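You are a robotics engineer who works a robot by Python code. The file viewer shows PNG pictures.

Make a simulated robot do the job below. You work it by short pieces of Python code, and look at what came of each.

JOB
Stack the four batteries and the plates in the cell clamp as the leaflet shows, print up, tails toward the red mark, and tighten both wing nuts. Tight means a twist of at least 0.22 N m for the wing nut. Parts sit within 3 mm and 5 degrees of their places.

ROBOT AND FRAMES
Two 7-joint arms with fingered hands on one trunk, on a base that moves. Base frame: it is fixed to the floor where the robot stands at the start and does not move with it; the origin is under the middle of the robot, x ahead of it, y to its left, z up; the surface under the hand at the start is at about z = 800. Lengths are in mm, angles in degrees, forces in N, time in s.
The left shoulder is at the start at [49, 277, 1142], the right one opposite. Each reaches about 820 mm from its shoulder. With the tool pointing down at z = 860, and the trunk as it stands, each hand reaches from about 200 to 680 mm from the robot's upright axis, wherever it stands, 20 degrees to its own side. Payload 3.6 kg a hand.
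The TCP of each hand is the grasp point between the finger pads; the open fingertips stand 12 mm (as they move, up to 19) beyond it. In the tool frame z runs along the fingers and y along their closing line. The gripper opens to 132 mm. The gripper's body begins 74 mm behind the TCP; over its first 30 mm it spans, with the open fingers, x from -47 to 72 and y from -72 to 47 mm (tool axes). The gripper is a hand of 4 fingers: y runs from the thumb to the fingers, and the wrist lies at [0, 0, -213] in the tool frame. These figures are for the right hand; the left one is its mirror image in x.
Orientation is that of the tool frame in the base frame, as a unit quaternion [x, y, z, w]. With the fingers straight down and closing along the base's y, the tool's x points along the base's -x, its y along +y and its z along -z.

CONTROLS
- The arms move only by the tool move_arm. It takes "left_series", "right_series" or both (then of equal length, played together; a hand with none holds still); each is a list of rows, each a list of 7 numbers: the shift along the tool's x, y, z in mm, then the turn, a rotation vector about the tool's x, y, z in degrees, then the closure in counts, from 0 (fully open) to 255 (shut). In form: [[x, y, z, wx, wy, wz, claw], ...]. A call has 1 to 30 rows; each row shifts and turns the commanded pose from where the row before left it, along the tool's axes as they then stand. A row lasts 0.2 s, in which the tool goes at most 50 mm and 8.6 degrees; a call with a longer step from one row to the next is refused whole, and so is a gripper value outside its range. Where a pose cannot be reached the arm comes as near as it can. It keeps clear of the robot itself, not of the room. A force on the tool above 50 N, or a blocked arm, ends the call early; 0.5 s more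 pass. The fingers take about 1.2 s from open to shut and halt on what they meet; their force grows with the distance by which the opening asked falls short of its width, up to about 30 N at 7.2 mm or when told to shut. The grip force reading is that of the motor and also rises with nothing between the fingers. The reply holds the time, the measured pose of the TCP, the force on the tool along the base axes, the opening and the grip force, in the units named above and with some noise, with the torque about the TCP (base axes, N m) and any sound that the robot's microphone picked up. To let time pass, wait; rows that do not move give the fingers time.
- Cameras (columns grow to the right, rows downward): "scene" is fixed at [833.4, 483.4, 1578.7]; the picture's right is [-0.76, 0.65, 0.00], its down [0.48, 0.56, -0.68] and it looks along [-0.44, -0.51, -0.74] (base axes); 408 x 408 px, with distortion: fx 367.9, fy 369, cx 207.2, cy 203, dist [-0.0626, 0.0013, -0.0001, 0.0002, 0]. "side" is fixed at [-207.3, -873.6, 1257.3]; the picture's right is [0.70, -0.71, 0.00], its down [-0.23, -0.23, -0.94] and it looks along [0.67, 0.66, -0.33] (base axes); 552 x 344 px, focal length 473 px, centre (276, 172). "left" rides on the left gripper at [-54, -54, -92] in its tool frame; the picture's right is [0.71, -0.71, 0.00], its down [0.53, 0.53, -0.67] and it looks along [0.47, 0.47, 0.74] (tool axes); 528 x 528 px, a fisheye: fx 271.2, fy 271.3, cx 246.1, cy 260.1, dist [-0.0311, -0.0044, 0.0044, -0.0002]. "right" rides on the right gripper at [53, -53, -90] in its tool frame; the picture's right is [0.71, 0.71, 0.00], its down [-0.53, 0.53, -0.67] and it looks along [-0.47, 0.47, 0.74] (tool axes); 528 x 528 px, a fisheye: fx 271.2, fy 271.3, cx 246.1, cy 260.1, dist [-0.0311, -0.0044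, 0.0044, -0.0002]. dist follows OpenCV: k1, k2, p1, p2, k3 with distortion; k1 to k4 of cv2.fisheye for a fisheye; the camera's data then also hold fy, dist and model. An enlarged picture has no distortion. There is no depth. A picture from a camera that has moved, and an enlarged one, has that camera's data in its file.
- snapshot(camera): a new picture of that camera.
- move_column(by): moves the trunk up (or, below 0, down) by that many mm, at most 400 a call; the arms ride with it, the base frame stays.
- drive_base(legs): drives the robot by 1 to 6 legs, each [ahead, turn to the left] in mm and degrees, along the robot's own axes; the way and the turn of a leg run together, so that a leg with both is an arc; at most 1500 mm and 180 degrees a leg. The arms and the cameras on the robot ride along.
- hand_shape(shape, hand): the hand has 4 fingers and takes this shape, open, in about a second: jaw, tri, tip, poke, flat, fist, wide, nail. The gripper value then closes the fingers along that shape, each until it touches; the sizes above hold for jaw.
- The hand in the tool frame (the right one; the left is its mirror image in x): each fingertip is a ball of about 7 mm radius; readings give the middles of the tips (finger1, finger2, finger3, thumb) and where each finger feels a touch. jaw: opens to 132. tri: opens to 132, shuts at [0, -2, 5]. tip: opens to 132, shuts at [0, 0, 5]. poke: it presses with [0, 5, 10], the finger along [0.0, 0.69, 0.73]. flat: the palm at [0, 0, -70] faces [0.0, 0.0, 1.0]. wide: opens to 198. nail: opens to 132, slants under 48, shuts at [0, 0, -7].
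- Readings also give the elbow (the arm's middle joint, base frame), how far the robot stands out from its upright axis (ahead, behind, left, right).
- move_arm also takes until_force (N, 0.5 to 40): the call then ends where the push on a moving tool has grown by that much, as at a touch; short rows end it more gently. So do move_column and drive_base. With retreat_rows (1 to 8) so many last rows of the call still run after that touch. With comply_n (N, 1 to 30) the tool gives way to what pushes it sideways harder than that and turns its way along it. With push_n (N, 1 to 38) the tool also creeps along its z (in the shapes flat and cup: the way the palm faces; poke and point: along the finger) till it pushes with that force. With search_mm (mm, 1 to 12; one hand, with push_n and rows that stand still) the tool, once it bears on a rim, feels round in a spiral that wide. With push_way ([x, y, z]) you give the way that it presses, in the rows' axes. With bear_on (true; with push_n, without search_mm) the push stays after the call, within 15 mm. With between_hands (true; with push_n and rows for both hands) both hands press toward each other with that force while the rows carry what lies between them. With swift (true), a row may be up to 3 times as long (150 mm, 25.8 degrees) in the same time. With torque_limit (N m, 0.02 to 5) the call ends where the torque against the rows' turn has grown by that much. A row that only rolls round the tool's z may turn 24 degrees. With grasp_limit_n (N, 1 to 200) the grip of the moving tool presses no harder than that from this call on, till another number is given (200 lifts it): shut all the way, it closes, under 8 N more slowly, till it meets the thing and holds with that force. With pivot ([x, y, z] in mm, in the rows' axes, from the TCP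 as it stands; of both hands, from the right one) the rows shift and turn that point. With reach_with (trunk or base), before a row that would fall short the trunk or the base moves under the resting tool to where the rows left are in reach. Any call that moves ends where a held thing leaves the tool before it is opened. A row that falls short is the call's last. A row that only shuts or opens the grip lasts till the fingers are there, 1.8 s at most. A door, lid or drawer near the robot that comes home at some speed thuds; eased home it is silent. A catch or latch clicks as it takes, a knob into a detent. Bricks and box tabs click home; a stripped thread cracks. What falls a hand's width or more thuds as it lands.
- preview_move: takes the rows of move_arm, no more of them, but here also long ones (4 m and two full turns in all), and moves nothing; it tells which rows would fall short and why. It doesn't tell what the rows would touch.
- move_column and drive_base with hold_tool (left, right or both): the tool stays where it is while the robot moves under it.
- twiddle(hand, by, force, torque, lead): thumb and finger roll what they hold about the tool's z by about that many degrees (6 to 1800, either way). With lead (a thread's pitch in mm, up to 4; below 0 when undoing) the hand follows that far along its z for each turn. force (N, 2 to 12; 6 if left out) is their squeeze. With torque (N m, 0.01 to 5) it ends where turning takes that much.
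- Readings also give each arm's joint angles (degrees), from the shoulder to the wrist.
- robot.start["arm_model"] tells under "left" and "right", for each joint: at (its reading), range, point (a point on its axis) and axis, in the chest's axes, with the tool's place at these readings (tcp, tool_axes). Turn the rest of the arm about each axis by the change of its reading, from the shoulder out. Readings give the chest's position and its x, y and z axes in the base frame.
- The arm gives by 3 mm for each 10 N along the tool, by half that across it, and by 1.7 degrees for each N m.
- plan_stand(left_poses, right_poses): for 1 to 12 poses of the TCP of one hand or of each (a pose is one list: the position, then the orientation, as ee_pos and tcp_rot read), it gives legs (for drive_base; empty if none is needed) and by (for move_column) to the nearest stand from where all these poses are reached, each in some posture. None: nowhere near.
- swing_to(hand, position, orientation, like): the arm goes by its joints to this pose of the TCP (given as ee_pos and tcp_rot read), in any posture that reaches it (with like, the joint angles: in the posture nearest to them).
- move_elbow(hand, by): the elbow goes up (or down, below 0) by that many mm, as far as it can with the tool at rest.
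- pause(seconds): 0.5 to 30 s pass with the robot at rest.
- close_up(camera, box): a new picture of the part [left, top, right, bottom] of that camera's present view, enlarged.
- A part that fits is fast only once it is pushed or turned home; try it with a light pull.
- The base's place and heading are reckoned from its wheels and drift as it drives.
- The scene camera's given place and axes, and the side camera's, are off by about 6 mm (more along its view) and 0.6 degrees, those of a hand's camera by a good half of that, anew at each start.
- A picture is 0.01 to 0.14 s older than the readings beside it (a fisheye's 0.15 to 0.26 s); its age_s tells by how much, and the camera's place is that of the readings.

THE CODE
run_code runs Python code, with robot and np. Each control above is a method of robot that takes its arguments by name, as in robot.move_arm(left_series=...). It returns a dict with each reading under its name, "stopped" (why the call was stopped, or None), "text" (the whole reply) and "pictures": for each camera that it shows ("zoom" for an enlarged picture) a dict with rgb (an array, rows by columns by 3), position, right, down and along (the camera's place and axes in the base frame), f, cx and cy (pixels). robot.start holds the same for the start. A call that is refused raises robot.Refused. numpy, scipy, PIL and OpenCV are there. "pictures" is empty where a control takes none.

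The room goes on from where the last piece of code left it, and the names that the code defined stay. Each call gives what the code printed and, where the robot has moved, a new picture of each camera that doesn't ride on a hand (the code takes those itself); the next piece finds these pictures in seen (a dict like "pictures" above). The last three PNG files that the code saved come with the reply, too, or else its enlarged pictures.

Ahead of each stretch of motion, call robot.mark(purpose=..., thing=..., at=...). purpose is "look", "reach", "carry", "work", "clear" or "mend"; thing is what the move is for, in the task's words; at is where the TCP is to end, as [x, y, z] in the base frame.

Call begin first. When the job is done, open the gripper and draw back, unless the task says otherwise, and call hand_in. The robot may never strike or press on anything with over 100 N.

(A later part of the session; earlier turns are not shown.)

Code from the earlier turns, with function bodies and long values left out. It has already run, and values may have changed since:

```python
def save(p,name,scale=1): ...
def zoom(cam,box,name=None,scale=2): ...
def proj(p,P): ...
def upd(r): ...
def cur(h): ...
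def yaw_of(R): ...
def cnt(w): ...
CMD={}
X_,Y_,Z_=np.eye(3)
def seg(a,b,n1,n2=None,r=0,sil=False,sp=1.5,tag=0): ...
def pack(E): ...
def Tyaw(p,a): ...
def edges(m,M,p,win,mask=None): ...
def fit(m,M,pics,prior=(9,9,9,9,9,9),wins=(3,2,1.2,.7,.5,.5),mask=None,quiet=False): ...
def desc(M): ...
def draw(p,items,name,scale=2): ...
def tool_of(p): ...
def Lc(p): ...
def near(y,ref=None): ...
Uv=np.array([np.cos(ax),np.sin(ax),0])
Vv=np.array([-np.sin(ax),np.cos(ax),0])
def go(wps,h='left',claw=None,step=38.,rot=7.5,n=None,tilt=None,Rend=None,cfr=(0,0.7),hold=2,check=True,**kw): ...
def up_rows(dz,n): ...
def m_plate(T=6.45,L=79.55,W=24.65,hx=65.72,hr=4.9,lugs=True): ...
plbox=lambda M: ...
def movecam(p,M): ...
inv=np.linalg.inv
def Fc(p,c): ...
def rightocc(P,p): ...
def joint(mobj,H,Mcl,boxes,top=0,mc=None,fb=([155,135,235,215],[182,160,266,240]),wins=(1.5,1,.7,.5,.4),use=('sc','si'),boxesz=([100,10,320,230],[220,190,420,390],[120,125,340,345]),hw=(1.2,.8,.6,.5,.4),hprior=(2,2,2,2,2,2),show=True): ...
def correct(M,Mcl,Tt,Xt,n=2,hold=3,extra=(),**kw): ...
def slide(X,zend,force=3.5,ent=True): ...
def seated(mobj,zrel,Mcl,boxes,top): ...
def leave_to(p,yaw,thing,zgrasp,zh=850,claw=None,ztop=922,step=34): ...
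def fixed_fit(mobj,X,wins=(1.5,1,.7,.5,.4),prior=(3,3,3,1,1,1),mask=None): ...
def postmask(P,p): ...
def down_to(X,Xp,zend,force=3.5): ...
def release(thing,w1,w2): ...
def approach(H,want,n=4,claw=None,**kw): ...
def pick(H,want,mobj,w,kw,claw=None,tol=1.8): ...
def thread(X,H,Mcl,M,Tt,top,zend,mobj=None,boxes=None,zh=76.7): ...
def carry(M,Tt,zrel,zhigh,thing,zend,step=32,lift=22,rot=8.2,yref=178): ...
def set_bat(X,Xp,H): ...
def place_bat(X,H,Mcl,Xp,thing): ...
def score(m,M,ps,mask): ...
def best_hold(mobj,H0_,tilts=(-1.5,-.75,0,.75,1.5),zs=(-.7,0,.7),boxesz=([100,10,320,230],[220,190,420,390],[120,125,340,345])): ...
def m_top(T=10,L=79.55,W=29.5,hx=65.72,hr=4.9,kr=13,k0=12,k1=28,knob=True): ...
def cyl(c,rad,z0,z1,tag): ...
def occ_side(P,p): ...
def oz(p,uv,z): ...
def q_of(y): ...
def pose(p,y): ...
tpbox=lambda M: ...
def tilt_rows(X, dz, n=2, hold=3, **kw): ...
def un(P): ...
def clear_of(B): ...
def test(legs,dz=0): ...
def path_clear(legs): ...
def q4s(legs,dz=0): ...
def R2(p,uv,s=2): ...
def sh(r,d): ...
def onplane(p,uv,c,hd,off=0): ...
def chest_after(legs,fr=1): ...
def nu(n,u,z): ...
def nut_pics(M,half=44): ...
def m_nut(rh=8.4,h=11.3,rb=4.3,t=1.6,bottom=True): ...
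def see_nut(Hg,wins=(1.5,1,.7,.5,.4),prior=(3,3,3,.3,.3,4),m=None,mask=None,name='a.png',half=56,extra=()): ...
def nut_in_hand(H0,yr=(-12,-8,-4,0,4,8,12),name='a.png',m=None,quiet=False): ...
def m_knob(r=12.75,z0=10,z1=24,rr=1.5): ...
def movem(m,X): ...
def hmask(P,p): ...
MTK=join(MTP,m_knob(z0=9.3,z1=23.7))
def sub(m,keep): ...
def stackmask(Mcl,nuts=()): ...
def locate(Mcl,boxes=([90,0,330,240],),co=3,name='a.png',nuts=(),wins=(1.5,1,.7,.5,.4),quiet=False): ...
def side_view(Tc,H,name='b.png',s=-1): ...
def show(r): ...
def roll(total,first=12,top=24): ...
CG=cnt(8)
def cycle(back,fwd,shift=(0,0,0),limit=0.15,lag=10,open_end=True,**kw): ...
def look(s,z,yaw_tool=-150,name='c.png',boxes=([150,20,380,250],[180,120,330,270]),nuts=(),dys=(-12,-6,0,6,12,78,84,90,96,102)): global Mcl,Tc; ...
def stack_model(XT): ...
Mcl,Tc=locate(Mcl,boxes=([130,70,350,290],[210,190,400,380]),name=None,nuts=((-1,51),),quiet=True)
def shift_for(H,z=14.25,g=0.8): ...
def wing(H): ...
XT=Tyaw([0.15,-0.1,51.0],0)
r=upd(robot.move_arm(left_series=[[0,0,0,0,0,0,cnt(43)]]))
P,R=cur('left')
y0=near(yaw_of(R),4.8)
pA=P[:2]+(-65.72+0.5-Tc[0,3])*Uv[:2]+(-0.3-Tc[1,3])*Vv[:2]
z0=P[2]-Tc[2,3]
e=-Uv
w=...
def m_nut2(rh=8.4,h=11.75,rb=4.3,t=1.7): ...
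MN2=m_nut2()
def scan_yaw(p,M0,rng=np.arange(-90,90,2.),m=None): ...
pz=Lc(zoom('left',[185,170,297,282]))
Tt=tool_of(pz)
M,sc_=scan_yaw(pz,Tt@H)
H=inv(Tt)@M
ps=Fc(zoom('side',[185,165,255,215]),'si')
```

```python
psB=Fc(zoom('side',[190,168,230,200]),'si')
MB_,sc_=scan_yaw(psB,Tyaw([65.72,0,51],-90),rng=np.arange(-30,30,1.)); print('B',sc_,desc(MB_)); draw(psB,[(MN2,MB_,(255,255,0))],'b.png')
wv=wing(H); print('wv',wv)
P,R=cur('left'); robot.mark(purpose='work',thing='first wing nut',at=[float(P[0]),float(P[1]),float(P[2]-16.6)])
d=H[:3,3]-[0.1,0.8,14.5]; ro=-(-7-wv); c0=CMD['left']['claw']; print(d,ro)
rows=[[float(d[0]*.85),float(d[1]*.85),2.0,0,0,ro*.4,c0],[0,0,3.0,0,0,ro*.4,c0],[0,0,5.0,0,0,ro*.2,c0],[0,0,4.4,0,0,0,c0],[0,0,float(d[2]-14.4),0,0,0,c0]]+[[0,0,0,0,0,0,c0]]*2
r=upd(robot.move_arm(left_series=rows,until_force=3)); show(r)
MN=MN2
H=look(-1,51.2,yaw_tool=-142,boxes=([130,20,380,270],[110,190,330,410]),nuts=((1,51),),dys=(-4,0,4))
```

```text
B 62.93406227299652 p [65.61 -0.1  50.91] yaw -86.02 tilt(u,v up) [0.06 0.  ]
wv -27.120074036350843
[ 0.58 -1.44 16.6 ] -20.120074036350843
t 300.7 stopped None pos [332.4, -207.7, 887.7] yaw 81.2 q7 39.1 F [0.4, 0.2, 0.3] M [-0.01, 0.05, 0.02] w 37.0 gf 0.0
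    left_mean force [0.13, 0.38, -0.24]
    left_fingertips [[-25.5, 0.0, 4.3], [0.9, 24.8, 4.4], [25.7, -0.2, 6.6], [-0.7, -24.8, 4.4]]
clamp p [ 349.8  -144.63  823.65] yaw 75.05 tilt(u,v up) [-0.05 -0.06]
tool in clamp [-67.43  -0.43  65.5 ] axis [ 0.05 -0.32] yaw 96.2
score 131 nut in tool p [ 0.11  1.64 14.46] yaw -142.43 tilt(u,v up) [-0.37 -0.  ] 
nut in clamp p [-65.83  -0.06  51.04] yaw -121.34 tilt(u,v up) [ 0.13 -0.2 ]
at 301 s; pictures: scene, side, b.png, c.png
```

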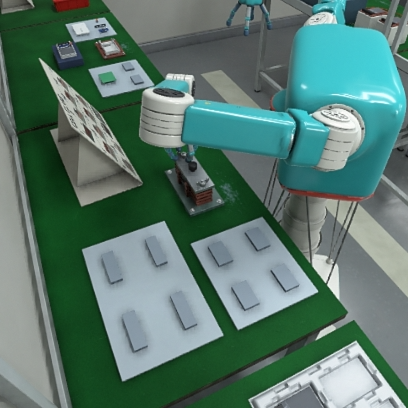

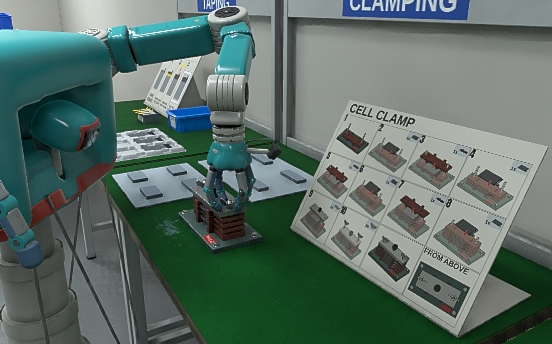

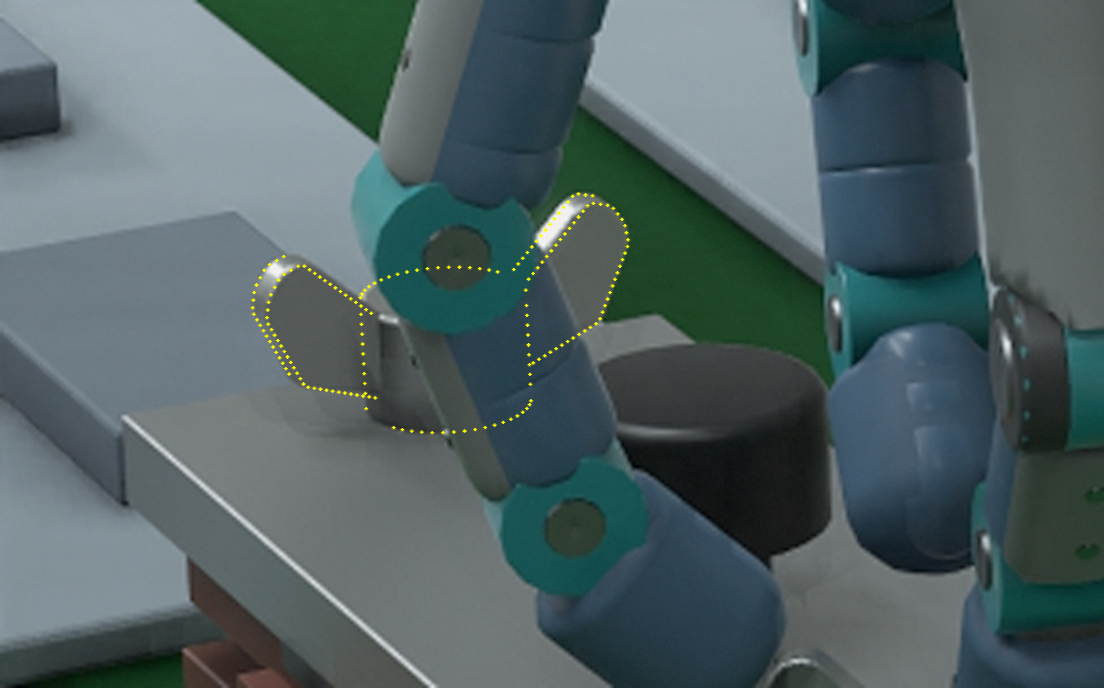

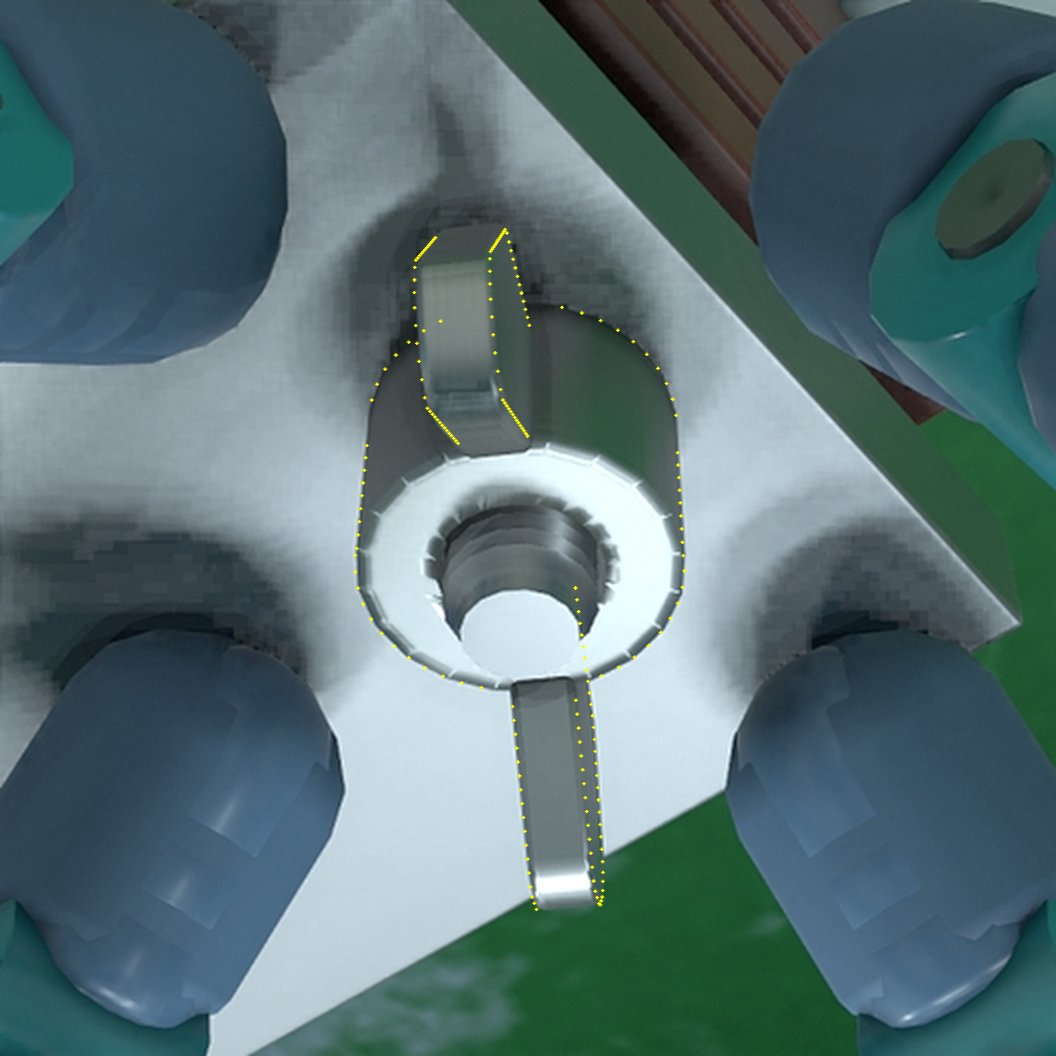

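```python
c0=CMD['left']['claw']
rows=[[0,0.6,-0.1,0,0,0,cnt(30)],[0,0,0,0,0,0,CG]]
fw=[6]+[9]*7+[7,7,6,5]+[4]*16
rows+=[[0,0,a*1.25/360*.8,0,0,a,CG] for a in fw]; print(len(rows),sum(fw))
r=upd(robot.move_arm(left_series=rows,torque_limit=0.25,grasp_limit_n=22)); CMD['left']['claw']=CG; show(r)
pzA=Lc(zoom('left',[185,190,297,302],'c.png'))
```

```text
30 158
t 308.8 stopped stopped in row 18 (left hand): the torque grew by the amount asked; the commanded pose is now the measured one pos [332.2, -207.3, 887.1] yaw -24.7 q7 -66.2 F [1.1, 0.0, 1.5] M [-0.02, 0.02, 0.14] w 25.0 gf 21.6
    left_fingertips [[-10.7, 0.6, 1.9], [0.3, 10.3, 0.7], [11.8, 0.3, 2.1], [-0.5, -13.2, 1.7]]
    left_touch [[-8.5, -0.9, 3.0], [0.3, 7.4, 1.1], [9.0, 0.8, 3.4], [0.5, -9.2, 2.3]]
   >> stopped in row 18 (left hand) the torque grew by the amount asked; the commanded pose is now the measured one
at 309 s; pictures: scene, side, c.png
```

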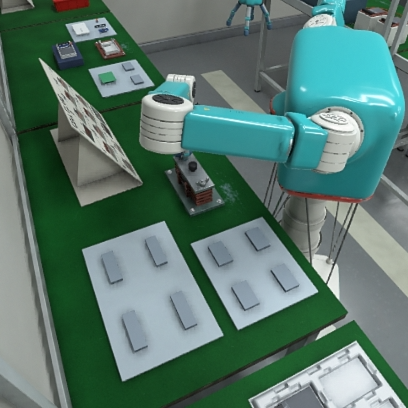

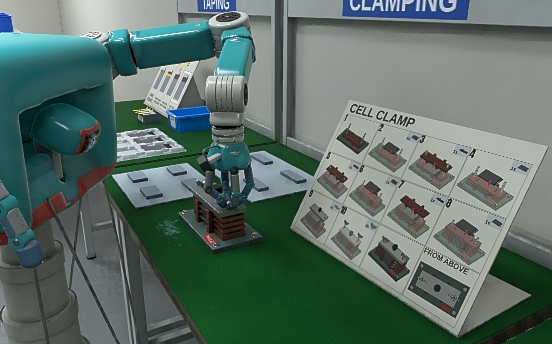

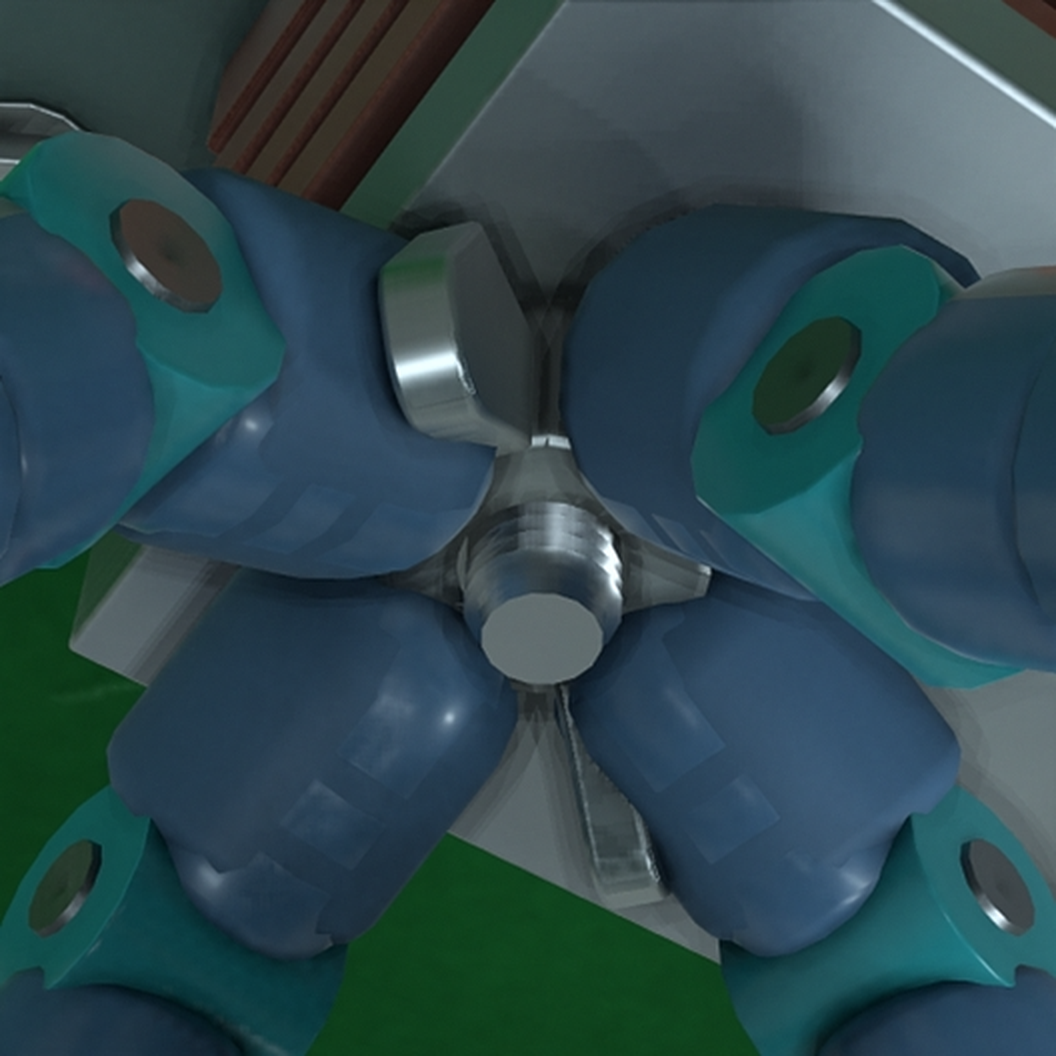

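```python
r=upd(robot.move_arm(left_series=[[0,0,0.05,0,0,2,CG]]*4+[[0,0,0,0,0,0,CG]]*2,torque_limit=0.32)); show(r)
pzA2=Lc(zoom('left',[185,190,297,302],'c.png'))
```

```text
t 310.1 stopped None pos [332.3, -207.2, 887.0] yaw -32.8 q7 -74.1 F [-0.5, -2.5, 1.6] M [-0.06, -0.03, 0.3] w 25.5 gf 22.2
    left_mean force [-0.57, -2.49, 2.23]
    left_fingertips [[-10.7, 0.6, 1.9], [0.3, 10.3, 0.7], [11.8, 0.3, 2.1], [-0.5, -13.2, 1.7]]
    left_touch [[-8.4, -2.4, 3.6], [0.5, 6.5, 0.9], [8.4, 0.5, 2.6], [-0.5, -8.3, 1.3]]
at 310 s; pictures: scene, side, c.png
```

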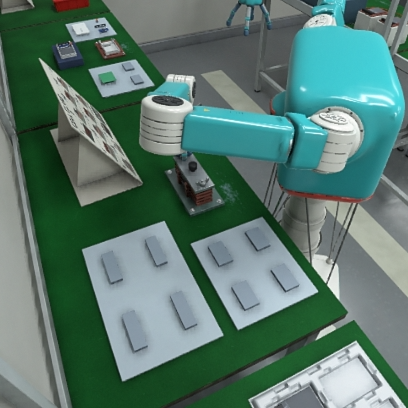

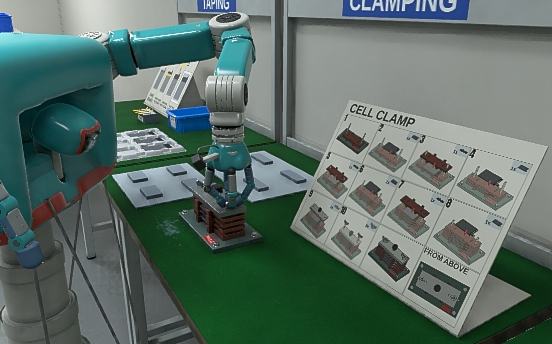

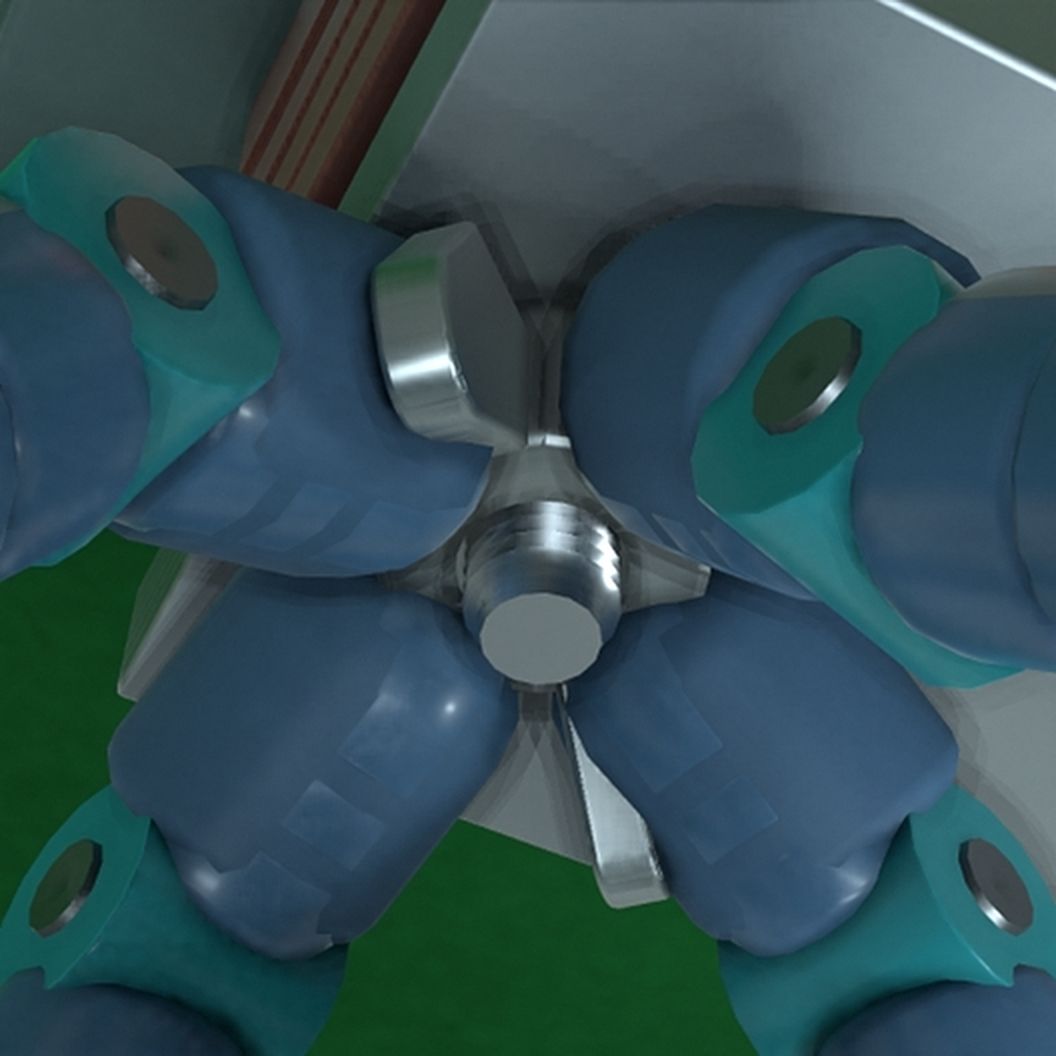

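```python
r=upd(robot.move_arm(left_series=[[0,0,0,0,0,2,CG]]*4+[[0,0,0,0,0,0,CG]]*2,torque_limit=0.2)); show(r)
pzA3=Lc(zoom('left',[185,190,297,302],'c.png'))
r=upd(robot.pause(seconds=0.5)); show(r)
```

```text
t 311.7 stopped None pos [332.1, -207.2, 887.1] yaw -40.5 q7 -81.9 F [-0.5, -3.2, 2.9] M [-0.08, 0.04, 0.31] w 24.6 gf 22.1
    left_mean force [-0.91, -3.16, 1.88]
    left_fingertips [[-10.7, 0.6, 1.9], [0.3, 10.3, 0.7], [11.8, 0.3, 2.1], [-0.5, -13.2, 1.7]]
    left_touch [[-8.1, -1.8, 5.2], [-0.1, 6.4, 1.1], [9.6, 0.8, 3.7], [0.3, -8.3, 1.7]]
t 312.2 stopped None pos [332.1, -207.2, 887.1] yaw -40.5 q7 -81.9 F [-0.8, -2.6, 1.9] M [-0.07, 0.02, 0.32] w 24.6 gf 22.6
    left_mean force [-0.72, -2.8, 1.94]
    left_fingertips [[-10.7, 0.6, 1.9], [0.3, 10.3, 0.7], [11.8, 0.3, 2.1], [-0.5, -13.2, 1.7]]
    left_touch [[-8.5, -1.5, 5.4], [-0.6, 6.6, 1.0], [10.2, 1.5, 2.6], [-0.6, -9.3, 2.1]]
at 312 s; pictures: scene, side, c.png
```

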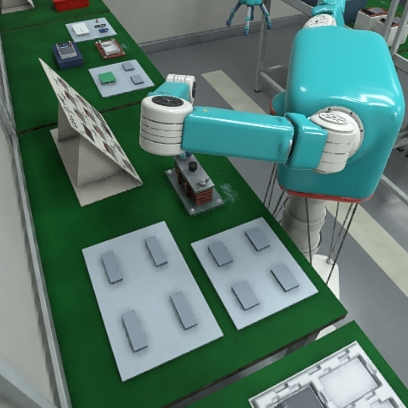

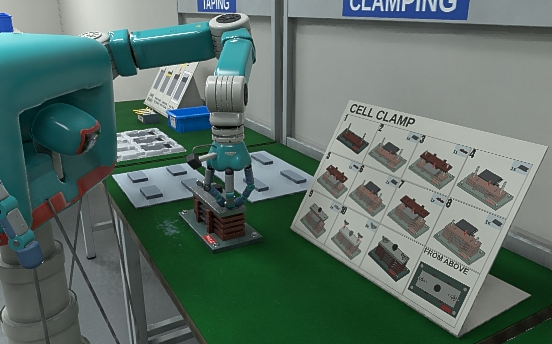

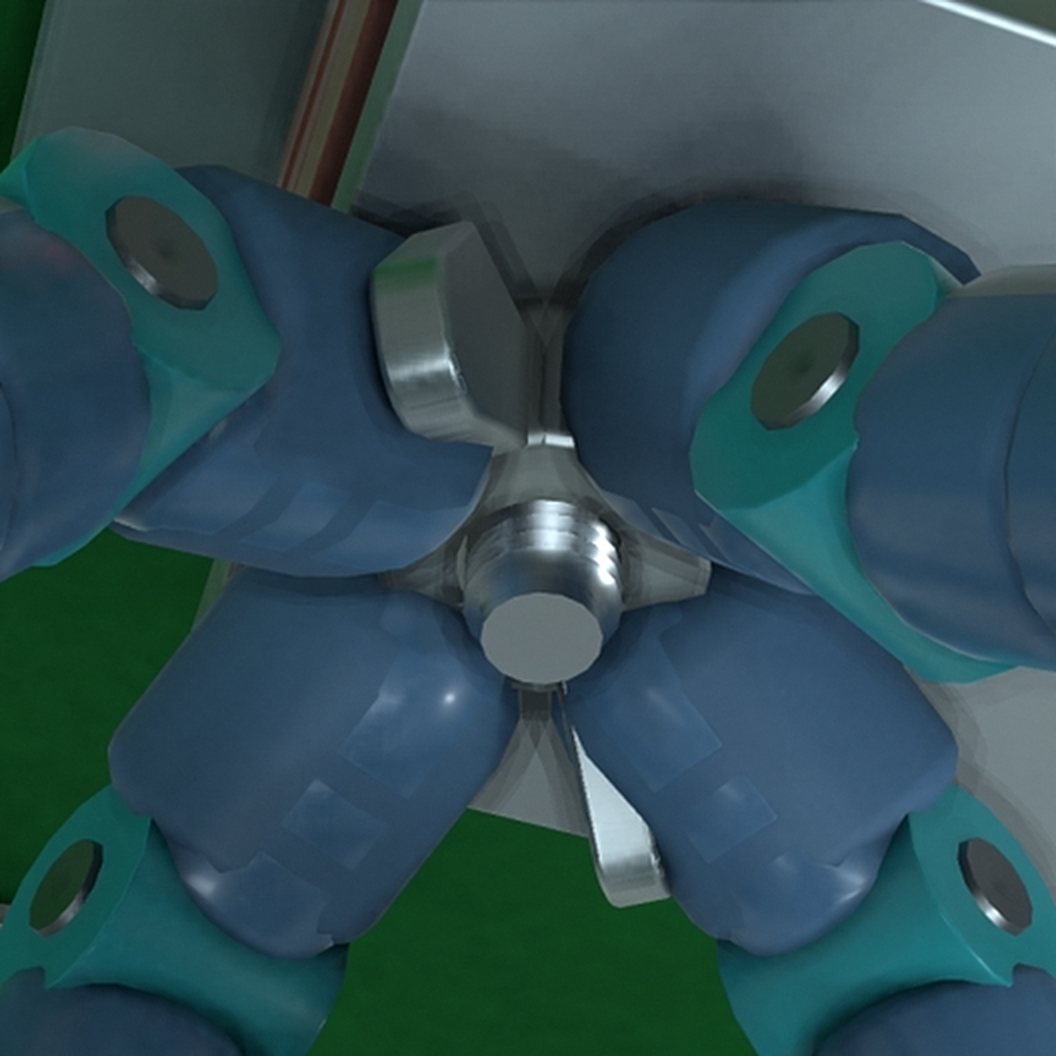

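```python
r=upd(robot.move_arm(left_series=[[0,0,0,0,0,3,CG]]*5+[[0,0,0,0,0,0,CG]]*2,torque_limit=0.18)); show(r)
pzA3=Lc(zoom('left',[185,190,297,302],'c.png'))
psB=Fc(zoom('side',[190,168,230,200]),'si')
MB2_,sc_=scan_yaw(psB,Tyaw([65.72,0,51],-86),rng=np.arange(-30,30,1.)); print('B',sc_,desc(MB2_)); draw(psB,[(MN2,MB2_,(255,255,0))],'b.png')
```

```text
t 314.1 stopped None pos [331.9, -207.3, 887.0] yaw -55.2 q7 -96.7 F [-1.9, -3.4, 1.1] M [-0.08, 0.05, 0.4] w 24.6 gf 21.7
    left_mean force [-1.08, -2.97, 1.24]
    left_fingertips [[-10.7, 0.6, 1.9], [0.3, 10.3, 0.7], [11.8, 0.3, 2.1], [-0.5, -13.2, 1.7]]
    left_touch [[-8.1, -2.1, 5.1], [-0.7, 7.0, 1.4], [9.6, 1.7, 2.6], [-0.3, -8.8, 2.1]]
B 41.26605957357762 p [65.6 -0.1 50.8] yaw -86.26 tilt(u,v up) [-0.01  0.  ]
at 314 s; pictures: scene, side, c.png, b.png
```

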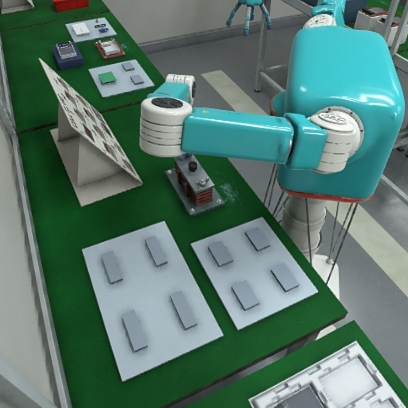

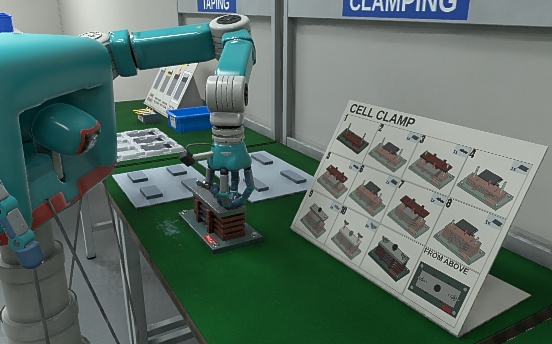

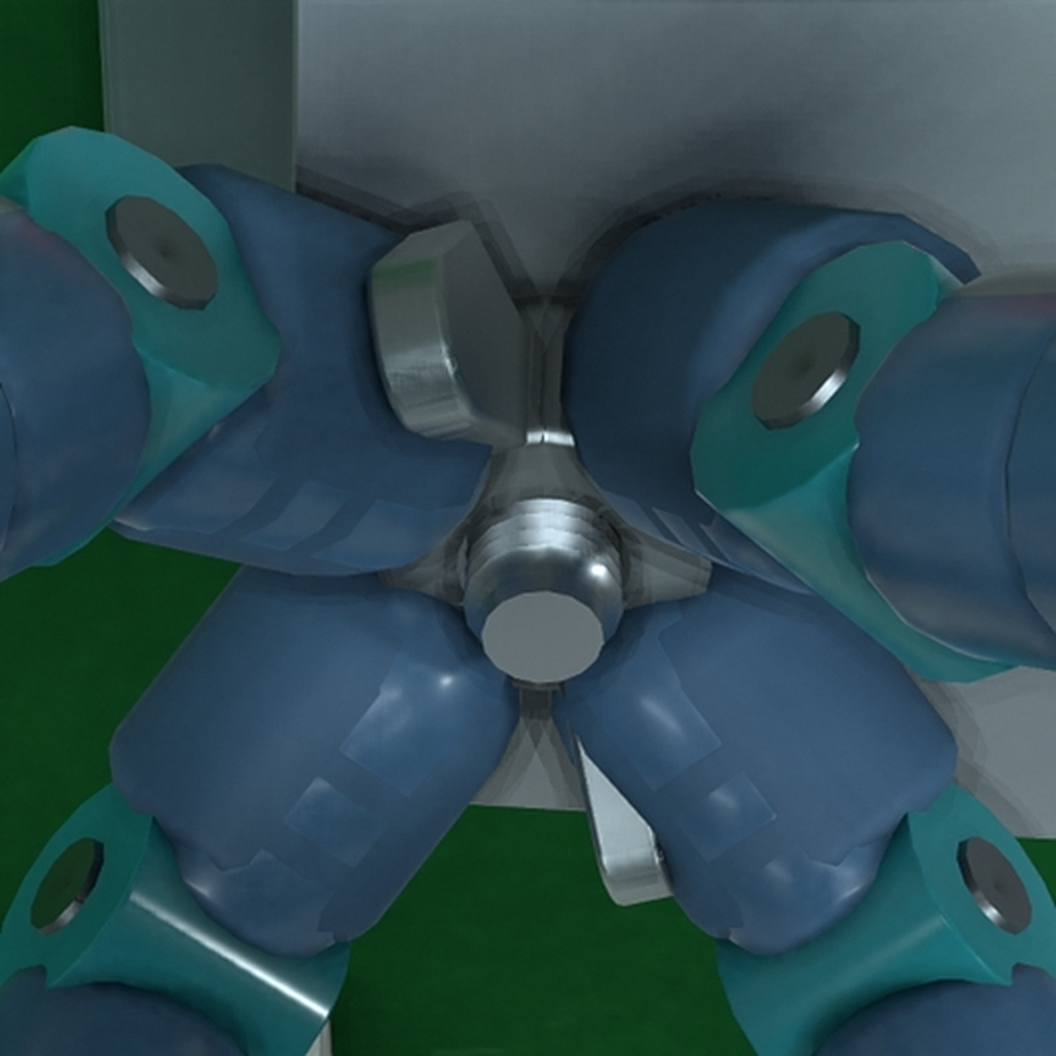

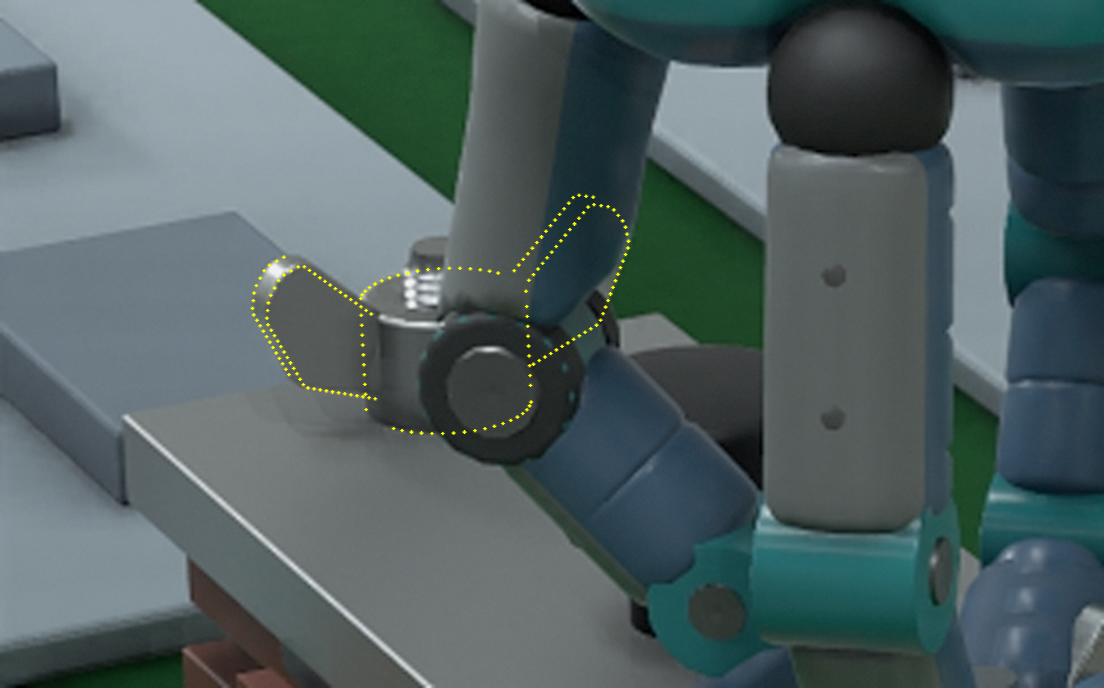

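```python
P,R=cur('left'); y0=near(yaw_of(R),-55); CMD['left']['yaw']=y0
end=nu(385,-85,1000)
robot.mark(purpose='clear',thing='first wing nut',at=[float(v) for v in end])
r=upd(robot.move_arm(left_series=[[0,0,0,0,0,0,cnt(43)]])); CMD['left']['claw']=cnt(43); show(r)
pzA4=Lc(zoom('left',[185,190,297,302]))
P,R=cur('left')
go([((P[0],P[1],P[2]+18),y0),((P[0],P[1],P[2]+50),y0),(end,y0)],tilt=0,step=30,claw=0,cfr=(0.45,1.0),hold=3)
ps=Fc(zoom('side',[182,168,266,245]),'si')
MA_,s1=scan_yaw(Fc(zoom('side',[210,185,250,217]),'si'),Tyaw([-65.72,0,50.8],-66),rng=np.arange(-40,40,1.)); MB3_,s2=scan_yaw(Fc(zoom('side',[190,168,230,200]),'si'),Tyaw([65.72,0,50.8],-86),rng=np.arange(-30,30,1.))
print('A',s1,desc(MA_),'\nB',s2,desc(MB3_))
XTf=fixed_fit(MTK,XT,wins=(1,.7,.5,.4),prior=(2,2,1,1,1,1))
save(ps,'a.png',2)
```

```text
t 315.4 stopped None pos [332.8, -206.8, 887.2] yaw -55.8 q7 -97.4 F [0.5, 0.5, 1.9] M [0.01, 0.0, -0.01] w 43.9 gf 0.0
    left_mean force [-0.6, -0.93, 1.39]
    left_fingertips [[-28.6, -0.2, 4.8], [0.1, 27.3, 5.1], [29.6, -0.6, 4.9], [0.4, -27.9, 4.7]]
    left_touch [None, None, [28.6, 0.6, 12.7], None]
t 317.5 stopped None | left [ 349.9 -180.1  999.1] yaw -55.20 tilt [0. 0.] F [-0.5, -0.6, -0.5] M [0.0, -0.01, 0.04] w 131.2 gf 0.1
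  q [105.2, 48.3, -82.3, 111.0, -72.1, 82.1, -100.4] tips [[-72.9, 0.5, 4.5], [0.3, 72.3, 4.9], [73.1, 0.1, 4.7], [-0.5, -73.4, 5.6]] chest [37.7, 58.5, 1116.9] base [30.9, 67.3, -52.3]
  >> left_mean force: [0.11, 0.52, 0.13]
  >> right_mean force: [0.1, -0.01, -0.08]
A 62.50495305931956 p [-65.73  -0.12  51.03] yaw -66.76 tilt(u,v up) [ 0.01 -0.04] 
B 55.116846774501305 p [65.74 -0.08 51.03] yaw -85.51 tilt(u,v up) [0.07 0.  ]
   n 436 mad 0.13 {1: (104, 0.1), 4: (49, 0.01), 5: (35, 0.04), 6: (28, 0.46), 12: (104, 0.2), 13: (57, -0.04), 21: (30, -0.06), 22: (29, 0.21)}
   n 386 mad 0.06 {2: (81, 0.04), 3: (42, -0.02), 5: (17, 0.34), 6: (25, 0.14), 11: (104, 0.06), 14: (57, -0.0), 21: (30, 0.13), 22: (30, 0.01)}
FIXED p [ 0.21  0.14 50.86] yaw -0.00 tilt(u,v up) [-0.04 -0.02]
at 318 s; pictures: scene, side, b.png, c.png, a.png
```

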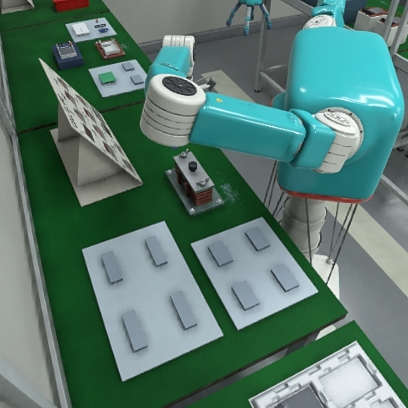

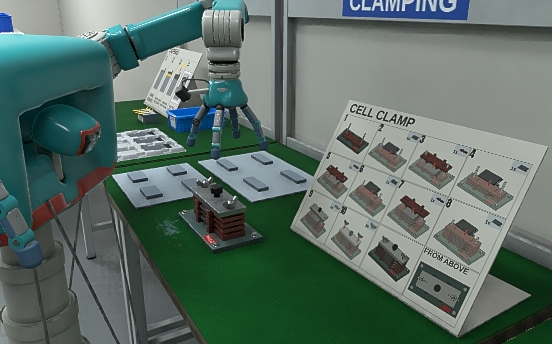

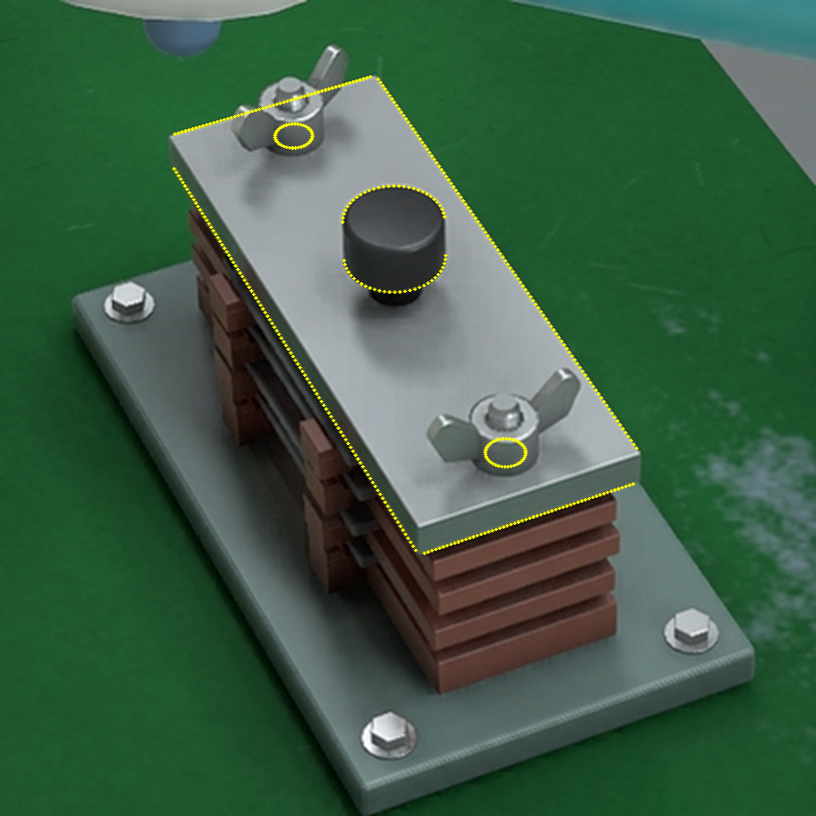

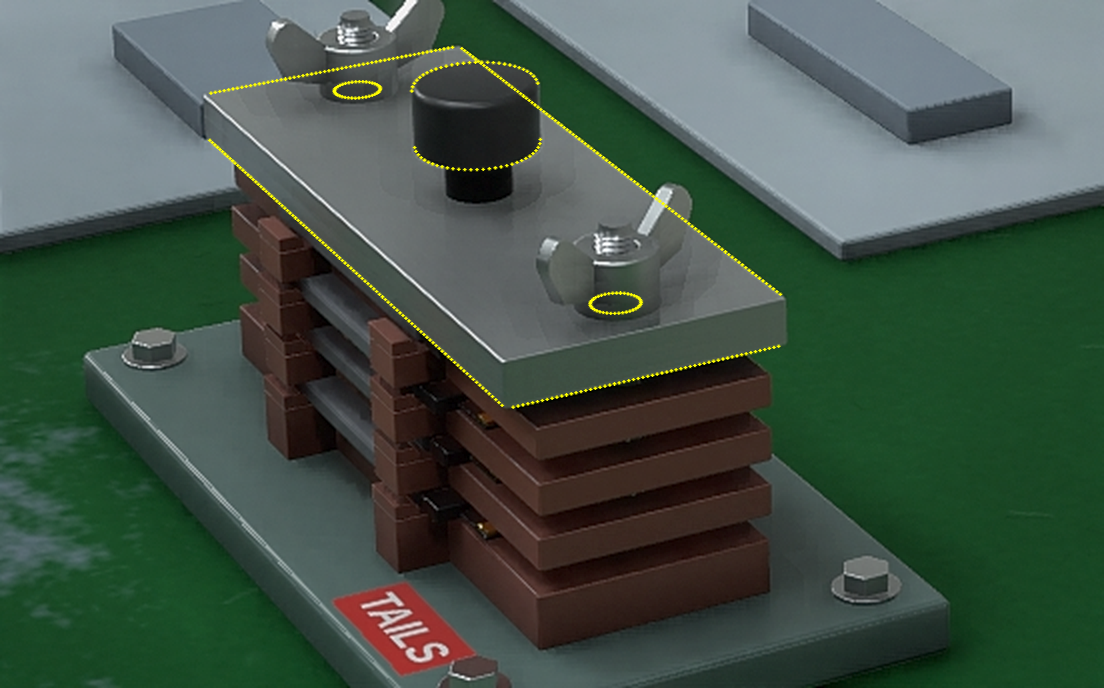

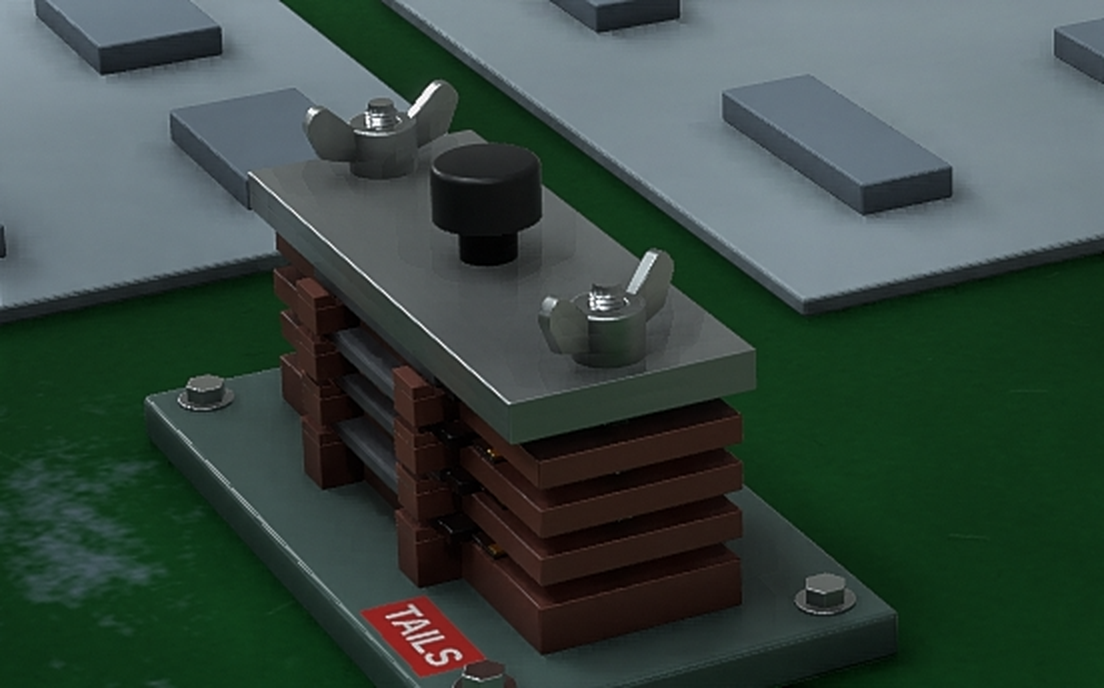

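```python
zoom('side',[295,190,505,320],'a.png')
pf=Lc(robot.snapshot(camera='left')['pictures']['left']); c=proj(pf,[349,-143,850])[0]; print(c)
zoom('left',[int(c[0]-95),int(c[1]-95),int(c[0]+95),int(c[1]+95)],'b.png')
zoom('side',[198,196,246,236],'c.png')
for s,y,b in ((-1,-66.8,[210,185,250,217]),(1,-86,[190,168,230,200])):
    print([round(float(np.degrees(np.arctan2(m[1,0],m[0,0]))),1) for m in [scan_yaw(Fc(zoom('side',b),'si'),Tyaw([s*65.72,0,50.9],y),rng=np.arange(-6,7,1.))[0] for _ in range(3)]])
```

```text
[284.09 141.57]
[-66.8, -66.8, -66.8]
[-84.6, -85.4, -85.6]
at 318 s; pictures: a.png, b.png, c.png
```

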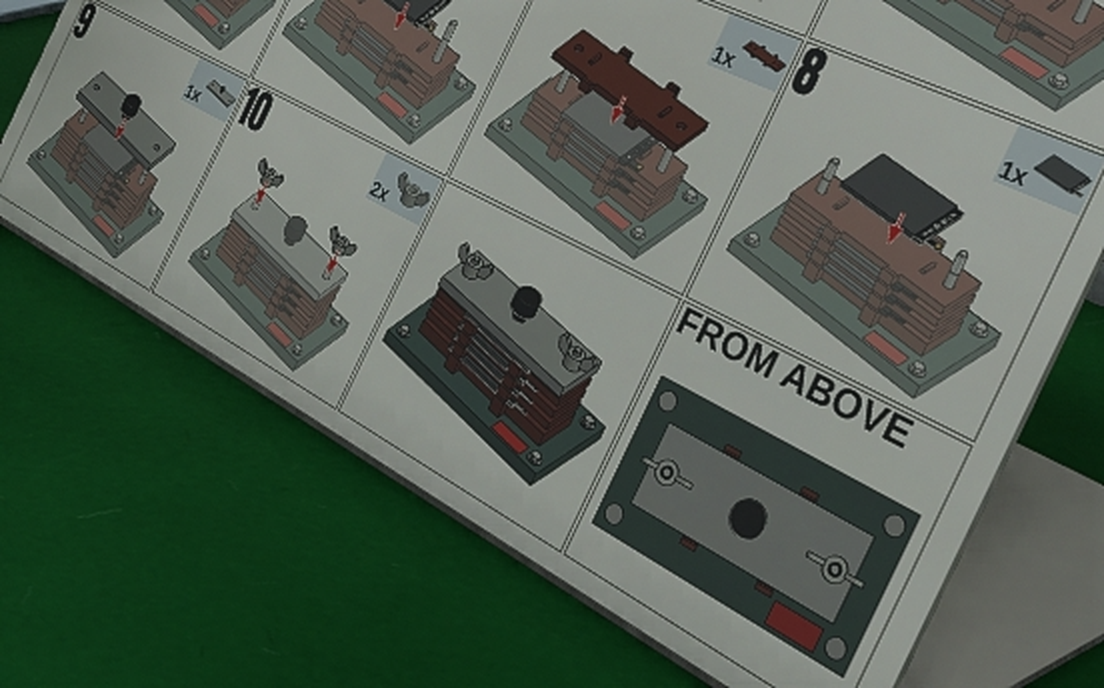

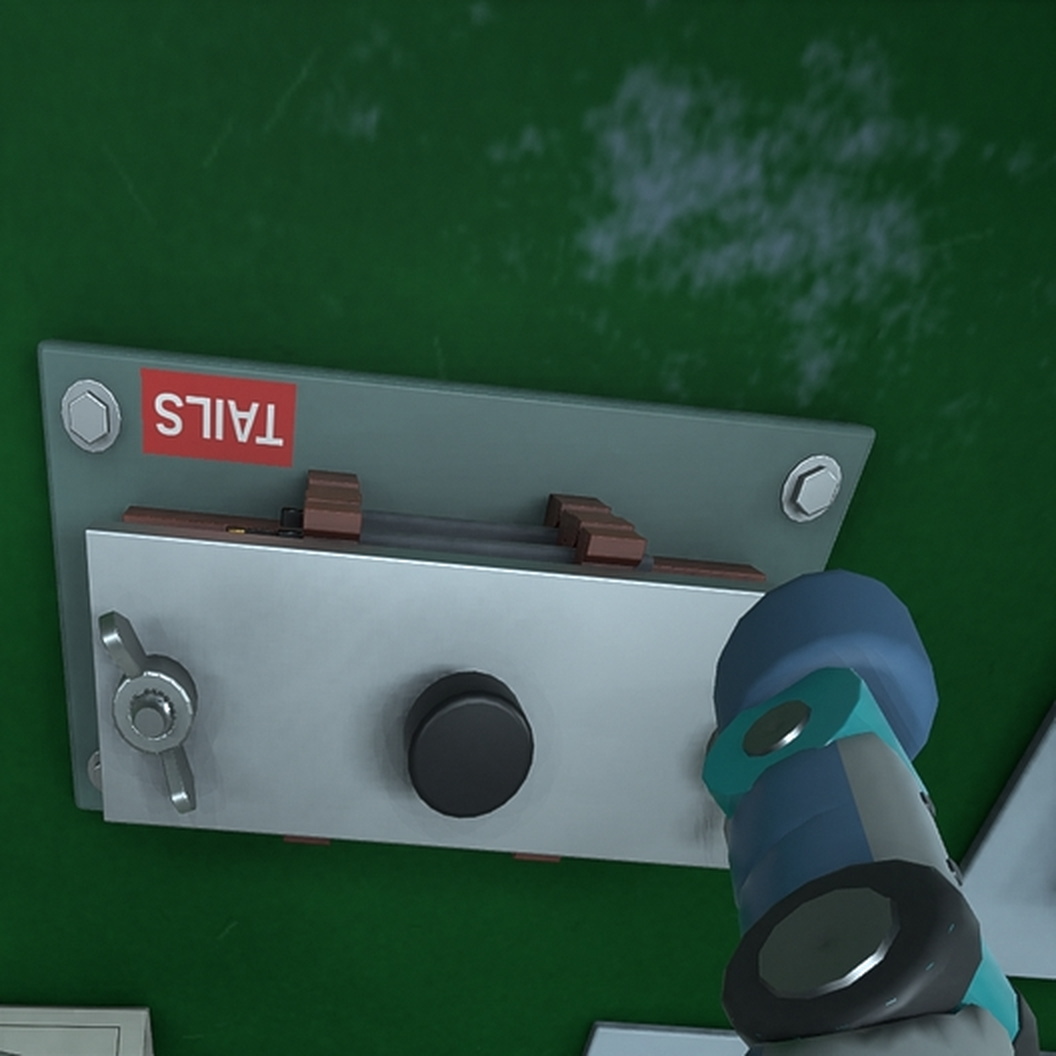

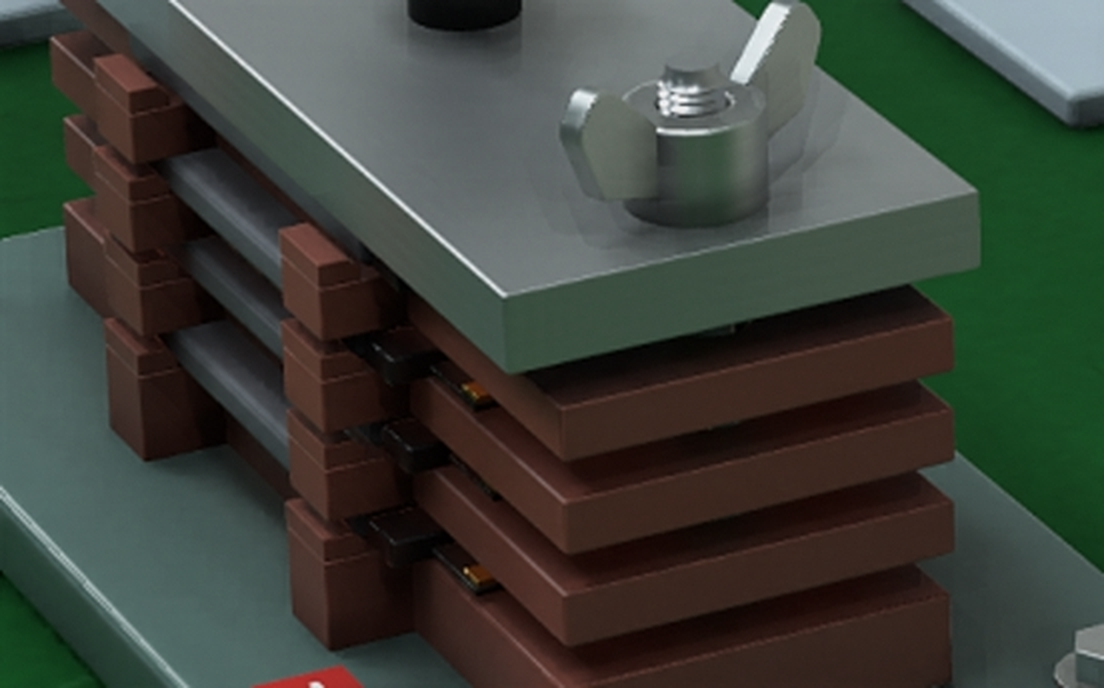

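Request:
hand_in()

```text
Handed in.
```

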